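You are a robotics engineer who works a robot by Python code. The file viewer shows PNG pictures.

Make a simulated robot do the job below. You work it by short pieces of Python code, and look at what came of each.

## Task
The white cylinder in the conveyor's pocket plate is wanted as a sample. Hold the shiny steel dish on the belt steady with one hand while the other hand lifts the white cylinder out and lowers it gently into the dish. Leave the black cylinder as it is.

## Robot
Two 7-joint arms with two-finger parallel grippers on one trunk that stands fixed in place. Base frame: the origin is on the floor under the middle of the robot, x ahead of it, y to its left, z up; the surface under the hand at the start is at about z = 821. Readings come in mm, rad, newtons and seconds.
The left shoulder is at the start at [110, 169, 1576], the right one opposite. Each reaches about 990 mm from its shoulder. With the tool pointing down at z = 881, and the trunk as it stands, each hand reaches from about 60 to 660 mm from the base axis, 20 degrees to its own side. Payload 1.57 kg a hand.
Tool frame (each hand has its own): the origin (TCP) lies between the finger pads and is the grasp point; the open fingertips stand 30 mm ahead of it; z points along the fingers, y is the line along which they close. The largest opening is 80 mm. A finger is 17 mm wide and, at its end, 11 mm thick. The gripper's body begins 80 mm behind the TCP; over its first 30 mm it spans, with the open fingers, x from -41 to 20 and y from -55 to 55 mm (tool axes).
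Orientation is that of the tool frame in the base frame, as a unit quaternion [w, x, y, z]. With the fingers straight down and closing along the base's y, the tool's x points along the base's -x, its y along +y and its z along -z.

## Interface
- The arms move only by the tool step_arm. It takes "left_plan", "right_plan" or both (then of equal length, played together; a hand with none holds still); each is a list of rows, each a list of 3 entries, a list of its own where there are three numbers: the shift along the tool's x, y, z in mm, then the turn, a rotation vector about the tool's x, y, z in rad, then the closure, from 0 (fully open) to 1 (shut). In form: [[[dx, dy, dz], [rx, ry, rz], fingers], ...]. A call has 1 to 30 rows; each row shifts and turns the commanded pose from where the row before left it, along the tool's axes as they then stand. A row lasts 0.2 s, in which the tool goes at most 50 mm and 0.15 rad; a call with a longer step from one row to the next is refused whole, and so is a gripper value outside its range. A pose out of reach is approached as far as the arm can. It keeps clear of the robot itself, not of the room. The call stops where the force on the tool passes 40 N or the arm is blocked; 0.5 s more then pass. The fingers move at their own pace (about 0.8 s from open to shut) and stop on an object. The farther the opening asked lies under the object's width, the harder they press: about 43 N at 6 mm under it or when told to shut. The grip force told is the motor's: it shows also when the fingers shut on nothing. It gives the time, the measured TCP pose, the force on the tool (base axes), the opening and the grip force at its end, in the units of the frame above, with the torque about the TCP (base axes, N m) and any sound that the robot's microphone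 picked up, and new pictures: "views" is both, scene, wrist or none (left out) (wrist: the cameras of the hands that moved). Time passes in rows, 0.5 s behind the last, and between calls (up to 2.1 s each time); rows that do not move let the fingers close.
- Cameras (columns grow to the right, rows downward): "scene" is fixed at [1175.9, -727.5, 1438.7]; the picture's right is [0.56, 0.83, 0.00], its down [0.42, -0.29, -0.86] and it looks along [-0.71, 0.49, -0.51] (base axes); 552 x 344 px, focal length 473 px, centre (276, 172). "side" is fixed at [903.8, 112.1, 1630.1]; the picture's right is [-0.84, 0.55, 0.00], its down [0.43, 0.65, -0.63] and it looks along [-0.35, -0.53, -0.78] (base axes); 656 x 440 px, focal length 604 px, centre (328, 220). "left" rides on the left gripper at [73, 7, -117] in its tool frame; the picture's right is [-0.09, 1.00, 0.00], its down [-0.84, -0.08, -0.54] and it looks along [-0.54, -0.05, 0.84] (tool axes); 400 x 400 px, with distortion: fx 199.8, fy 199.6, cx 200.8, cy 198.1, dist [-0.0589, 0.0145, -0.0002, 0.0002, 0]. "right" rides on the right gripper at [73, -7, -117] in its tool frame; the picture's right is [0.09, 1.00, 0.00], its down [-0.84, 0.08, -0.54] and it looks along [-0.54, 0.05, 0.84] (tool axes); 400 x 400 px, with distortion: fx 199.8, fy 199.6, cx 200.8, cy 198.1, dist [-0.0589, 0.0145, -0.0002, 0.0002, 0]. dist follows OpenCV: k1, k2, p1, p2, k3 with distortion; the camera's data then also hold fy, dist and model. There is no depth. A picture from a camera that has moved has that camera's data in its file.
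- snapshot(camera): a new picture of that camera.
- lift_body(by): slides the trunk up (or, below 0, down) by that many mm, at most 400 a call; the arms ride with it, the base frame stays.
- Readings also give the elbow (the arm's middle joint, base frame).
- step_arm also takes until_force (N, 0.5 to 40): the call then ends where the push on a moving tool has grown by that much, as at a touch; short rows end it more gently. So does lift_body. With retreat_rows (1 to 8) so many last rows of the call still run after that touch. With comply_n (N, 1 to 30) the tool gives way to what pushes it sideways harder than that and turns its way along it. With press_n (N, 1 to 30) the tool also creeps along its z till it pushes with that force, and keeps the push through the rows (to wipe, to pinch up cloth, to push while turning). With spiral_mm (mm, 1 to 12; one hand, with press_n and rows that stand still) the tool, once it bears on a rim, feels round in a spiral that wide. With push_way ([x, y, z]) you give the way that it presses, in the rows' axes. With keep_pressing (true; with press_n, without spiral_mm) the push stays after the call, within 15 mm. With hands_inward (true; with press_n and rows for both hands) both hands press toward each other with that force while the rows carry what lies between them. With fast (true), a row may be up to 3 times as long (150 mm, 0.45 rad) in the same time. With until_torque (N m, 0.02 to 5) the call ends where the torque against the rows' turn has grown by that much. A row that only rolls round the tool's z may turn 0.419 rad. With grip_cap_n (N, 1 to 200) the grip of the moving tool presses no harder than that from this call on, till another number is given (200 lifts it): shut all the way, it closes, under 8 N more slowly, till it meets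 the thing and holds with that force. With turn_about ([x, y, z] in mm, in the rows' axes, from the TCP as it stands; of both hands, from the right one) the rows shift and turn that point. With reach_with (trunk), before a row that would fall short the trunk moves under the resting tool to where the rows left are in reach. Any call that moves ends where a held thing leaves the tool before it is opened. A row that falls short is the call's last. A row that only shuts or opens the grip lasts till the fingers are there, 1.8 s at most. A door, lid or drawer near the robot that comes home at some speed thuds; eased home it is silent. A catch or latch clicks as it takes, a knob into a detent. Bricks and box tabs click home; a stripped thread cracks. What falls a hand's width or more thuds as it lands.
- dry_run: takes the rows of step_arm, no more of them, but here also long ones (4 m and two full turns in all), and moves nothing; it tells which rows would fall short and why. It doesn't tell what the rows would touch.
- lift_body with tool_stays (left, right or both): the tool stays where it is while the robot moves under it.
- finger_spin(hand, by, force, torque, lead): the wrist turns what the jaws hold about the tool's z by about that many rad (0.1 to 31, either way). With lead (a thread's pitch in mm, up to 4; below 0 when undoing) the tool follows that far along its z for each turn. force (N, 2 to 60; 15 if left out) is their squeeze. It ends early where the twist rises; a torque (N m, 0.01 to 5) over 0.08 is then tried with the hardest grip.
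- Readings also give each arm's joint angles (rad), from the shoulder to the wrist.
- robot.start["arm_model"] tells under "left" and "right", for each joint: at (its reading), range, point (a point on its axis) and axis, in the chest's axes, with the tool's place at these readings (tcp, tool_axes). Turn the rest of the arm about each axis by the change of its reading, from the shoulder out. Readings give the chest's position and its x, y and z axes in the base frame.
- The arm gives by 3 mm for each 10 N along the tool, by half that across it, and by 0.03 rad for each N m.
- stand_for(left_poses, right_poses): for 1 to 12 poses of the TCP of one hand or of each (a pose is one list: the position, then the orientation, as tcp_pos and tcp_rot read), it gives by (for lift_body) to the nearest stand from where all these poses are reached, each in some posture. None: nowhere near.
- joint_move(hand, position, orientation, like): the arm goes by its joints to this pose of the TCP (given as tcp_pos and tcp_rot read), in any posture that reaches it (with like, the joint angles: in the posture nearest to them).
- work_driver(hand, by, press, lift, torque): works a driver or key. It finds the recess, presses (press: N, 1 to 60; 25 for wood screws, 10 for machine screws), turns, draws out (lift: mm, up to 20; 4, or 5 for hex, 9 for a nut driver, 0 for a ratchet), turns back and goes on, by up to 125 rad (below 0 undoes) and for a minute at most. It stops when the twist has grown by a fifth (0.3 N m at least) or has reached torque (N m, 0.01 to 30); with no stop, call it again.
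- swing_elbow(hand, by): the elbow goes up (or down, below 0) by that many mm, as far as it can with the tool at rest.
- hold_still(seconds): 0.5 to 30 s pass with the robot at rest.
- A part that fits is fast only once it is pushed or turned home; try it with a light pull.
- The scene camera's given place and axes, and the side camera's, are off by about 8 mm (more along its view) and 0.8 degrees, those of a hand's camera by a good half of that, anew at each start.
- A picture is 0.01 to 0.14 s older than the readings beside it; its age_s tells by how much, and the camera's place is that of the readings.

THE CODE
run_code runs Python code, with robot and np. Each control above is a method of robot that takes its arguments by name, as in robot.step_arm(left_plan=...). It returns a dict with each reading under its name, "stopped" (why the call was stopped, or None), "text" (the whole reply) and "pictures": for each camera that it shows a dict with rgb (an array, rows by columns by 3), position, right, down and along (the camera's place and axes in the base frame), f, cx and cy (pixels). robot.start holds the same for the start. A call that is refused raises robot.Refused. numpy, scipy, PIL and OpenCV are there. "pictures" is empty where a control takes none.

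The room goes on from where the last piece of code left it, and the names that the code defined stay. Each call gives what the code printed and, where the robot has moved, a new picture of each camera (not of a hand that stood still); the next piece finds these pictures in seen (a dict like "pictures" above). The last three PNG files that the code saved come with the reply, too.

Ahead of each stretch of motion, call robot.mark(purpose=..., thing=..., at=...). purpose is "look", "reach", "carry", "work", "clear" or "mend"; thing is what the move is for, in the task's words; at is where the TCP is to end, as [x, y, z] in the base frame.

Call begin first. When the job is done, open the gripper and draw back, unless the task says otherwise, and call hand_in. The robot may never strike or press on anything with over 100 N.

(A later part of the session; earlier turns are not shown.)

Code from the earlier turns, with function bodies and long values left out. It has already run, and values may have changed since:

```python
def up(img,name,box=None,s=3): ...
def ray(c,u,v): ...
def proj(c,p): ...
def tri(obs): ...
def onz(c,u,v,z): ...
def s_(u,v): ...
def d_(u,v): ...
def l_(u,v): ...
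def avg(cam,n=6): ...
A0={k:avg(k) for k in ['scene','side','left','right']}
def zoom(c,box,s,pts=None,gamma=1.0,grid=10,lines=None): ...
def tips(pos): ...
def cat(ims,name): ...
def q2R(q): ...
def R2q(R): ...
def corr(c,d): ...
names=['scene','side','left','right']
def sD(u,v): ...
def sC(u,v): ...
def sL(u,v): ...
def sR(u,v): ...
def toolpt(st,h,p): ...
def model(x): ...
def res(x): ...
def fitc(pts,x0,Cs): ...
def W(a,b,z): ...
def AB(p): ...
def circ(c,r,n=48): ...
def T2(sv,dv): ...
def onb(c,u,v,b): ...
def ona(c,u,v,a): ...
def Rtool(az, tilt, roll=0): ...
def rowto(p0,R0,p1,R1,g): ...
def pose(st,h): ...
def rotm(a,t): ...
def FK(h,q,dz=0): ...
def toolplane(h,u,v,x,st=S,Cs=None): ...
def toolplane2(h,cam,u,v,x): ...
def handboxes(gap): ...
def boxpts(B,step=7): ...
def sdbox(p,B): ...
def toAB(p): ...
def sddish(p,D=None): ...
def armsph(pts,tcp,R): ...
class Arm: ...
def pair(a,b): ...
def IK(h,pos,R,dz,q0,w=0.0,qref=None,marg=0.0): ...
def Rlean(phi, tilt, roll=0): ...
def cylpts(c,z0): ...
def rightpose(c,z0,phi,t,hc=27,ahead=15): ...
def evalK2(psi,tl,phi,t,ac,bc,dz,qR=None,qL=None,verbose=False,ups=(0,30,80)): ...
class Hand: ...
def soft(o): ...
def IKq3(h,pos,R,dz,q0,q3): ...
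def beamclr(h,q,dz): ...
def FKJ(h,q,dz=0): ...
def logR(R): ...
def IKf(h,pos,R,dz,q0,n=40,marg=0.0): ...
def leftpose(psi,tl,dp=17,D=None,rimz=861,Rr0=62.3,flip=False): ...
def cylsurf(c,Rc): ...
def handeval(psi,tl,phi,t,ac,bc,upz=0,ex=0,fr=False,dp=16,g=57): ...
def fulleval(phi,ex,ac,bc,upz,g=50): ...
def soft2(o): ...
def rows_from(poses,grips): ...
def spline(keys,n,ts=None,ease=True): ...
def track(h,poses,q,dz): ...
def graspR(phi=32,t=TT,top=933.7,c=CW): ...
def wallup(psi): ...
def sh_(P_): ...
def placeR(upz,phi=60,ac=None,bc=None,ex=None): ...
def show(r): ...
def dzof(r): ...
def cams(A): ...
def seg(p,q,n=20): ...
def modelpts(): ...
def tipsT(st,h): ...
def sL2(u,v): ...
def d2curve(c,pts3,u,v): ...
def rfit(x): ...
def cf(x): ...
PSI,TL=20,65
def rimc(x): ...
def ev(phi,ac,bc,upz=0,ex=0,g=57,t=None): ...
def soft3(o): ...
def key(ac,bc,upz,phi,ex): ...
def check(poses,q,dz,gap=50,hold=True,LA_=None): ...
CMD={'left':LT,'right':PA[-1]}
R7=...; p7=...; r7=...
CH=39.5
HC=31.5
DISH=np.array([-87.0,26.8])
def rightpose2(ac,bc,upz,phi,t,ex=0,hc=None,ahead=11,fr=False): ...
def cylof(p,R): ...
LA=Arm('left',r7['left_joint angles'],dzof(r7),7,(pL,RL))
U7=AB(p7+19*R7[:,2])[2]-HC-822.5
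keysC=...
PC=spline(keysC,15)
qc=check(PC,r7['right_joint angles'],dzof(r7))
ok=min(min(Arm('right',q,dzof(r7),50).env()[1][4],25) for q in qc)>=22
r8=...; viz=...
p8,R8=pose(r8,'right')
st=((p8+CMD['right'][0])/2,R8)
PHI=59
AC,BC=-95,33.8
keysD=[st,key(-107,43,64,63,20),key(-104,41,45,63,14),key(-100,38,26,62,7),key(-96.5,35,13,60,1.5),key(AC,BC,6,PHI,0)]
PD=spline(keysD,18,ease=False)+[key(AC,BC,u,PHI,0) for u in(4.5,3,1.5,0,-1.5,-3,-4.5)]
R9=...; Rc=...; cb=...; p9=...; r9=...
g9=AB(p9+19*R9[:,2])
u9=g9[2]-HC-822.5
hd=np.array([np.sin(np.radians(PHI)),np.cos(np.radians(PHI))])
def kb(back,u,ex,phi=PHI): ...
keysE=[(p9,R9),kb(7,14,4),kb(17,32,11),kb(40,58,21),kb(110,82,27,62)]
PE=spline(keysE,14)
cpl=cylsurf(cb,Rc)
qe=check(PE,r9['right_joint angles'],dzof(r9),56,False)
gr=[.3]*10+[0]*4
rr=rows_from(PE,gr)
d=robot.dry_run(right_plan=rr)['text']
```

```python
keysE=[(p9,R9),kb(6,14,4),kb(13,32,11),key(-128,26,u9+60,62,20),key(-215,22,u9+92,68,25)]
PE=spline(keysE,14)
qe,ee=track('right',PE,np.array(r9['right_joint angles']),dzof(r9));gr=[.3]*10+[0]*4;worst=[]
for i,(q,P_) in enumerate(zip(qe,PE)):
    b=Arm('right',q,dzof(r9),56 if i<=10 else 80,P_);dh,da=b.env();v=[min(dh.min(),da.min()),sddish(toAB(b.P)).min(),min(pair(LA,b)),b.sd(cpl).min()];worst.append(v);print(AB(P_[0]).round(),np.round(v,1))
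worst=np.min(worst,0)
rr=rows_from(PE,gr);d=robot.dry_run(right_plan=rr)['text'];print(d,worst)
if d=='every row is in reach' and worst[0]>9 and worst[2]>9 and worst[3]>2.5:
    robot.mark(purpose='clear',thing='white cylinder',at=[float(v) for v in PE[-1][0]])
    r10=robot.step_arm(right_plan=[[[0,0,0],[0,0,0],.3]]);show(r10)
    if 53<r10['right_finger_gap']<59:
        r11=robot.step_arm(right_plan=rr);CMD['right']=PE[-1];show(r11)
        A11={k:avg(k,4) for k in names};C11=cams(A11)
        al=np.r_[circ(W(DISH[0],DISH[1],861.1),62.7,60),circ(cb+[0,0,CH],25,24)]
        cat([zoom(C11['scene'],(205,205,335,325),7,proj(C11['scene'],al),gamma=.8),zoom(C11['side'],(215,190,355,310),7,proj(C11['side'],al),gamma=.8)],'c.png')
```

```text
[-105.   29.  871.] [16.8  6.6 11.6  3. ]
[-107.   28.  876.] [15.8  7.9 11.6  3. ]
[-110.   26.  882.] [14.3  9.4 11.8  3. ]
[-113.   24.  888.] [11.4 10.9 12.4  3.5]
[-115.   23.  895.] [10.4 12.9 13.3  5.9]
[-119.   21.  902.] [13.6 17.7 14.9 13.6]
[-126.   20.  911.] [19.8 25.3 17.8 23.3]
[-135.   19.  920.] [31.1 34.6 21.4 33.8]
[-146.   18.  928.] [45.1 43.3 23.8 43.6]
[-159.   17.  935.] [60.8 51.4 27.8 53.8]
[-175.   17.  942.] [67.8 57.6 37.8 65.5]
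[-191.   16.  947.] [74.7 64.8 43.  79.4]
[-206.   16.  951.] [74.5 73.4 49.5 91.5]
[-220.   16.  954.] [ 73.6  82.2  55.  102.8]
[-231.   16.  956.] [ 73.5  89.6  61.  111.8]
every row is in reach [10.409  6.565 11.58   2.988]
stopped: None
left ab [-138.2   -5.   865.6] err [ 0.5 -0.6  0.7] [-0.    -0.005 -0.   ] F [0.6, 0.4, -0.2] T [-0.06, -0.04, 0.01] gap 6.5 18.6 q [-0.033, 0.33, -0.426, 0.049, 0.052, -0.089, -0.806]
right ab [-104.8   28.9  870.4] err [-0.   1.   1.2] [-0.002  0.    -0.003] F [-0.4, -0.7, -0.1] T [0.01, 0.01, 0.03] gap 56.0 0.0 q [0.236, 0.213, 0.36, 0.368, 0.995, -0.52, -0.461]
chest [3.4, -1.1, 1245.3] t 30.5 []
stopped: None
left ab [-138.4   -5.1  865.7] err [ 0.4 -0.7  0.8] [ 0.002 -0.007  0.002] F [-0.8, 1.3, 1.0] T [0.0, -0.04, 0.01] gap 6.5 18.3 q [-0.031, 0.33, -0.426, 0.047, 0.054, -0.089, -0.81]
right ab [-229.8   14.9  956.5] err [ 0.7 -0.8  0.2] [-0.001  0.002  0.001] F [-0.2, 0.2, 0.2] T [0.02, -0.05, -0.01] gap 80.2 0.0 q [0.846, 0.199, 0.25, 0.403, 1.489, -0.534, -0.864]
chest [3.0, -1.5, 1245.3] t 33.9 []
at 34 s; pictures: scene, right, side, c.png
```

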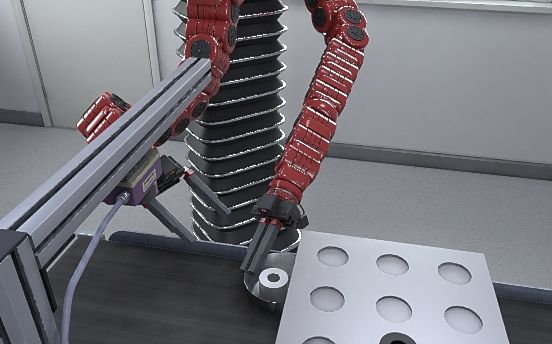

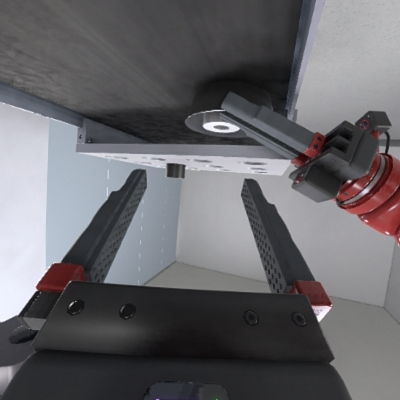

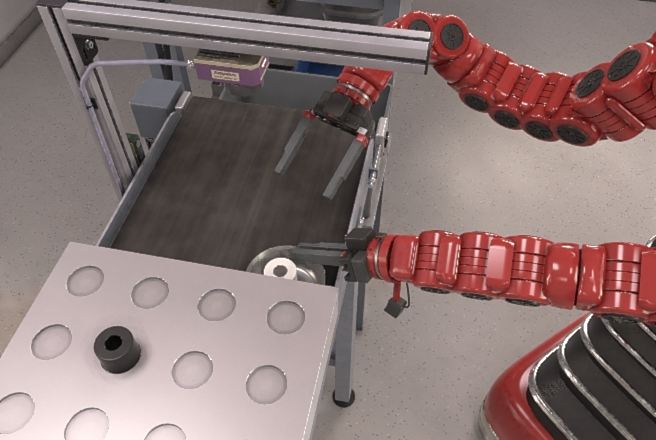

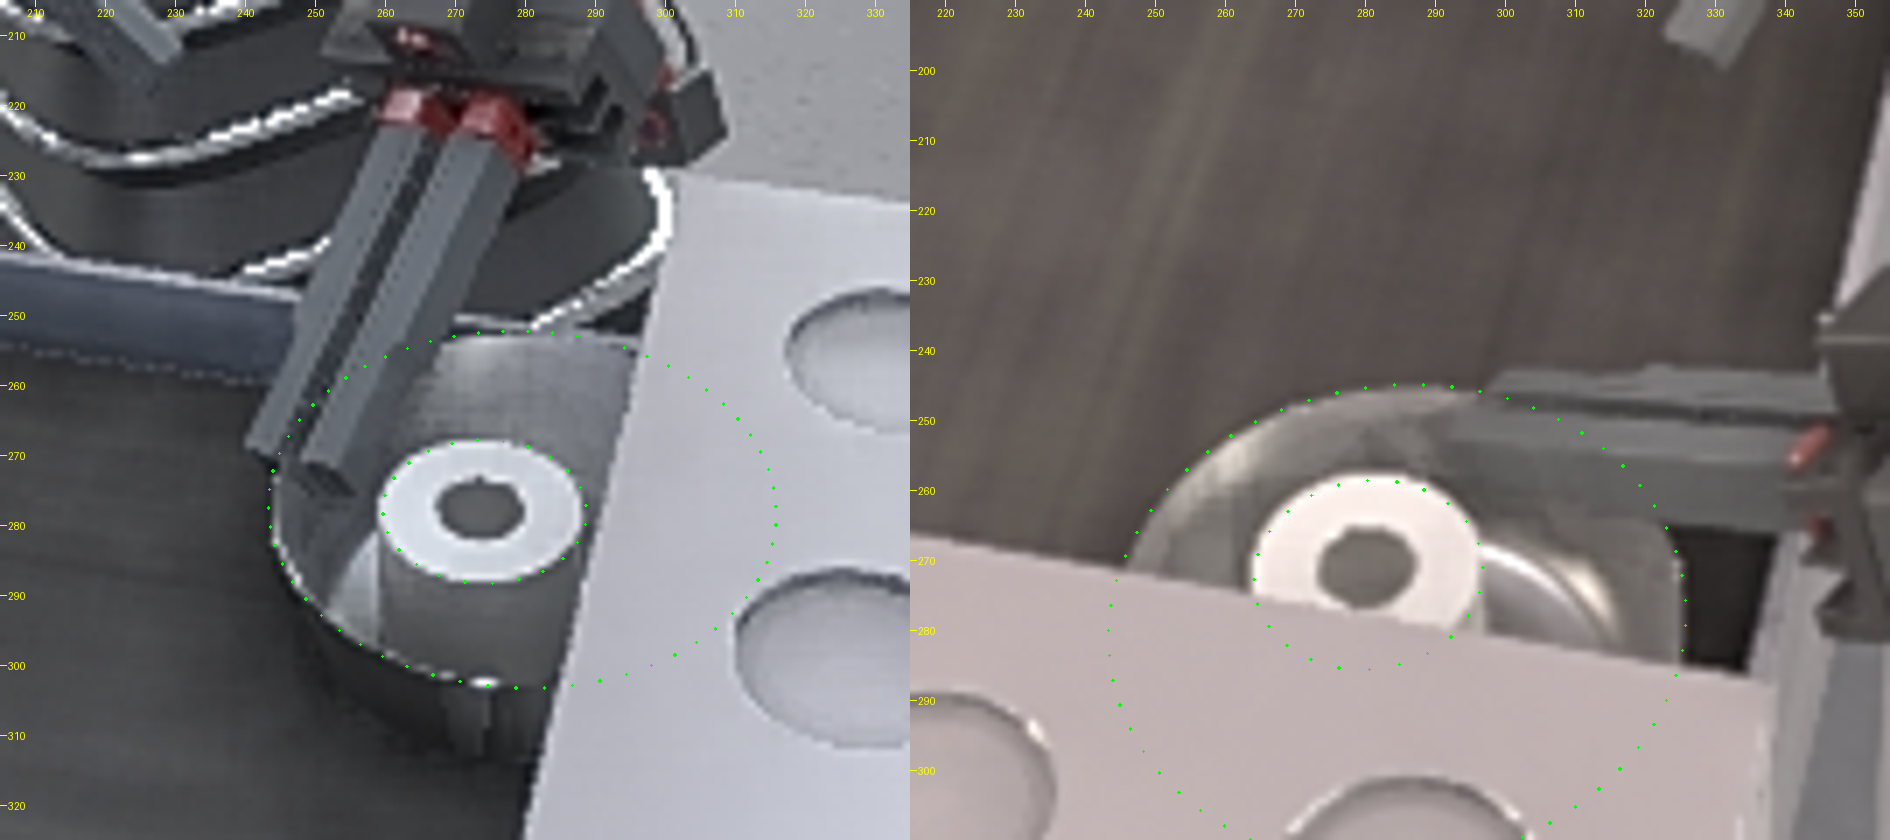

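```python
pq,Rq=pose(r11,'left');wu=wallup(PSI)
keysF=[(pq,Rq),(pq+22*wu-8*Rq[:,2],Rq),(pq+[0,0,55]-45*Rq[:,2],Rq),(pq+[0,0,80]-125*Rq[:,2],Rq)]
PF=spline(keysF,11);qf,ef=track('left',PF,np.array(r11['left_joint angles']),dzof(r11))
RA=Arm('right',r11['right_joint angles'],dzof(r11),80,pose(r11,'right'));gr=[.79]*7+[0]*4;worst=[]
for i,(q,P_) in enumerate(zip(qf,PF)):
    a=Arm('left',q,dzof(r11),17 if i<=7 else 80,P_);dh,da=a.env();v=[min(dh.min(),da.min()),sddish(toAB(boxpts(a.B,3)@a.R.T+a.t)).min(),min(pair(a,RA)),a.sd(cpl).min()];worst.append(v);print(AB(P_[0]).round(),np.round(v,1))
worst=np.min(worst,0);ll=rows_from(PF,gr);d=robot.dry_run(left_plan=ll)['text'];print(d,worst)
if d=='every row is in reach' and worst[0]>9 and worst[1]>2 and worst[2]>15 and worst[3]>4:
    robot.mark(purpose='clear',thing='steel dish',at=[float(v) for v in PF[-1][0]])
    r12=robot.step_arm(left_plan=[[[0,0,0],[0,0,0],.79]]);show(r12)
    if 14<r12['left_finger_gap']<20:
        r13=robot.step_arm(left_plan=ll);CMD['left']=PF[-1];show(r13)
        A13={k:avg(k,4) for k in names};C13=cams(A13)
        cat([zoom(C13['scene'],(205,205,335,325),7,proj(C13['scene'],al),gamma=.8),zoom(C13['side'],(215,190,355,310),7,proj(C13['side'],al),gamma=.8)],'c.png')
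        cat([zoom(A0['side'],(80,310,160,390),5),zoom(A13['side'],(80,310,160,390),5)],'a.png')
```

```text
[-138.   -5.  866.] [17.1  3.6 58.5  6.3]
[-140.   -8.  875.] [21.5  4.  58.  10.1]
[-142.  -13.  887.] [29.3  6.7 48.4 15.6]
[-141.  -19.  902.] [41.3 19.7 39.2 28.3]
[-137.  -29.  919.] [54.3 35.3 35.8 44.1]
[-131.  -41.  935.] [57.6 51.5 34.  61.7]
[-126.  -54.  950.] [61.8 67.4 33.3 79.7]
[-122.  -67.  964.] [68.  83.2 41.7 97.9]
[-119.  -82.  976.] [ 71.  102.5  48.5 116.4]
[-116.  -95.  986.] [ 80.  116.2  61.6 132. ]
[-114. -107.  994.] [ 87.3 126.4  72.7 144.8]
[-112. -115.  999.] [ 93.  133.8  81.2 153.9]
every row is in reach [17.133  3.556 33.265  6.32 ]
stopped: None
left ab [-139.8   -4.   865.1] err [-1.1  0.4  0.2] [ 0.001 -0.006  0.001] F [0.5, -0.1, -0.6] T [0.0, -0.03, 0.01] gap 16.6 0.1 q [-0.037, 0.333, -0.422, 0.045, 0.065, -0.087, -0.808]
right ab [-229.7   15.1  956.8] err [ 0.8 -0.6  0.5] [-0.     0.002 -0.004] F [0.2, 0.4, 0.4] T [0.03, -0.01, -0.01] gap 80.2 0.1 q [0.845, 0.199, 0.25, 0.403, 1.489, -0.534, -0.862]
chest [3.0, -1.6, 1245.3] t 34.4 []
stopped: None
left ab [-110.8 -116.7  999.5] err [ 1.4 -1.4  0.8] [-0.005 -0.001  0.002] F [1.3, 0.1, 0.5] T [0.02, 0.0, 0.02] gap 80.0 0.1 q [-0.34, 0.148, -0.496, 0.471, -0.262, -0.464, -1.058]
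right ab [-230.    15.1  956.9] err [ 0.6 -0.6  0.6] [-0.     0.002 -0.004] F [0.2, -0.1, -0.5] T [0.02, -0.01, 0.02] gap 80.2 0.0 q [0.822, 0.199, 0.272, 0.4, 1.522, -0.529, -0.86]
chest [2.6, -2.1, 1243.8] t 37.6 []
at 38 s; pictures: scene, left, side, c.png, a.png
```

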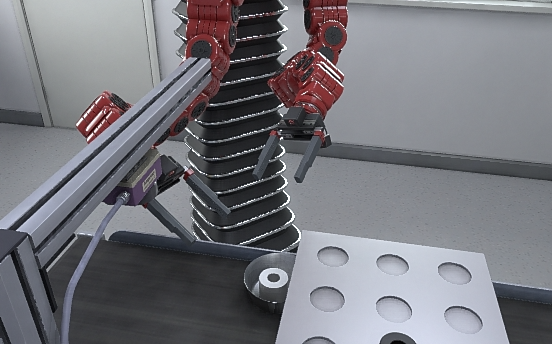

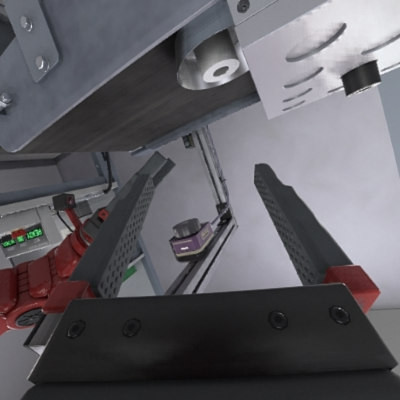

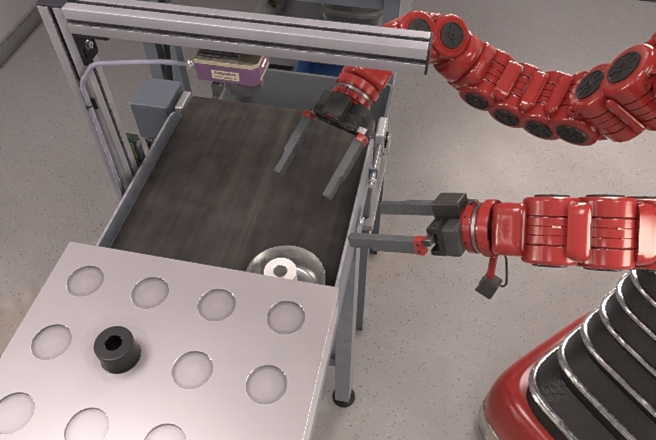

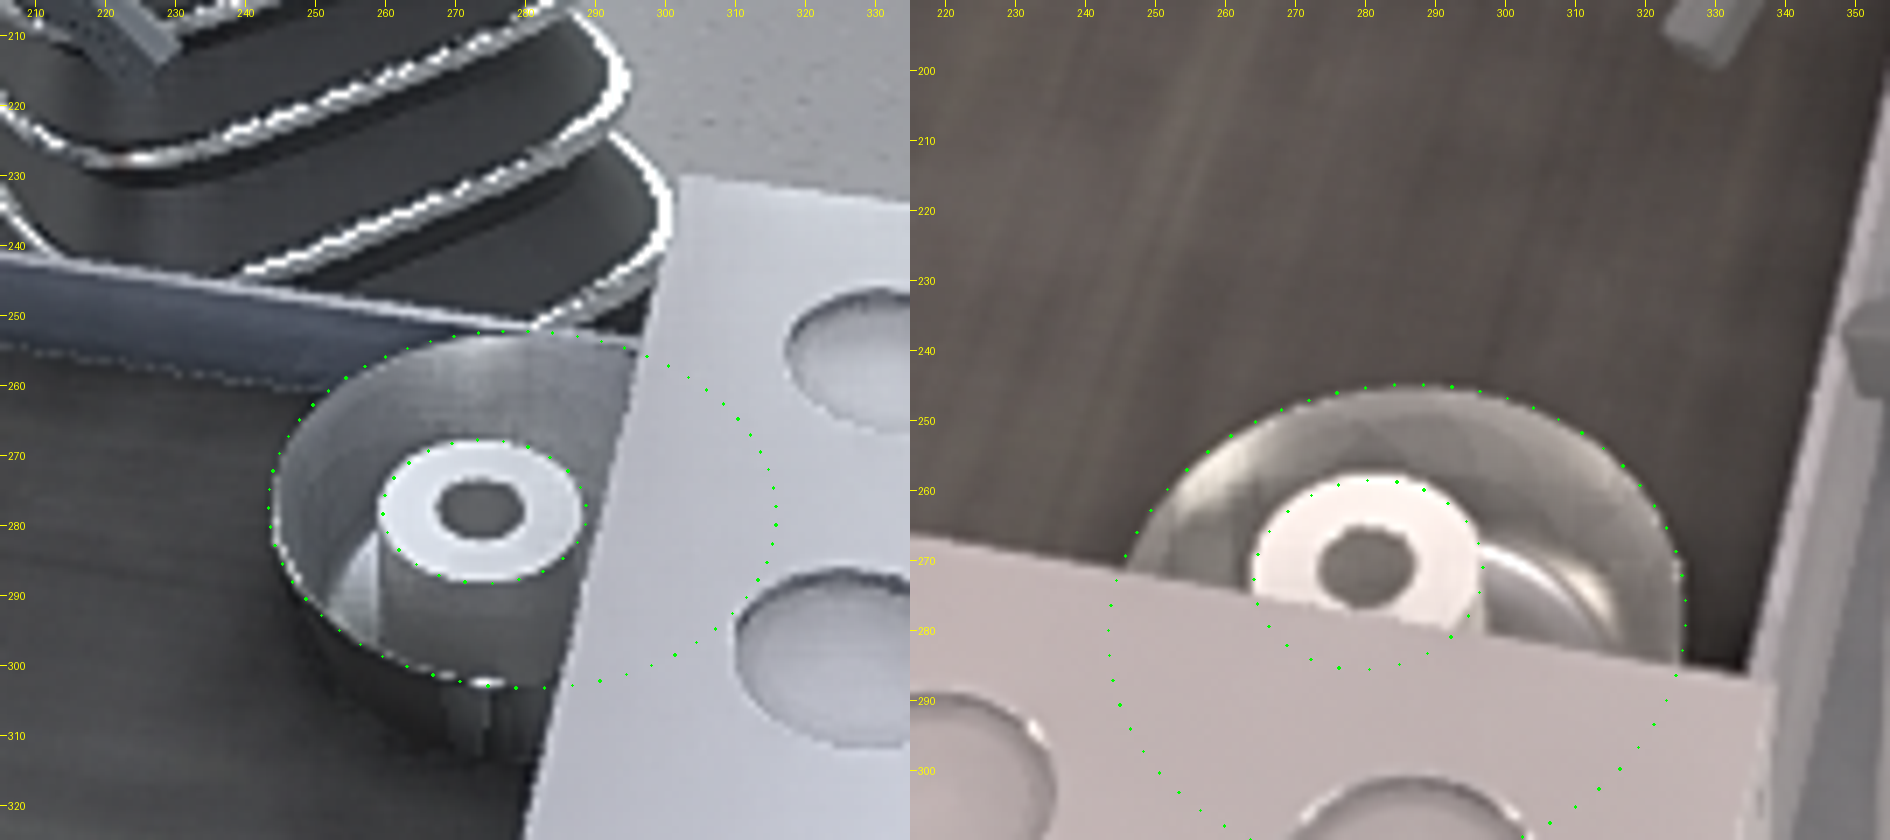

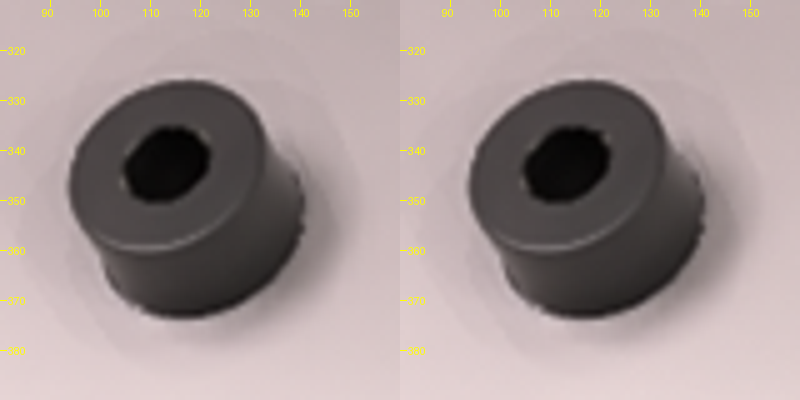

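Request:
hand_in()

```text
Handed in.
```

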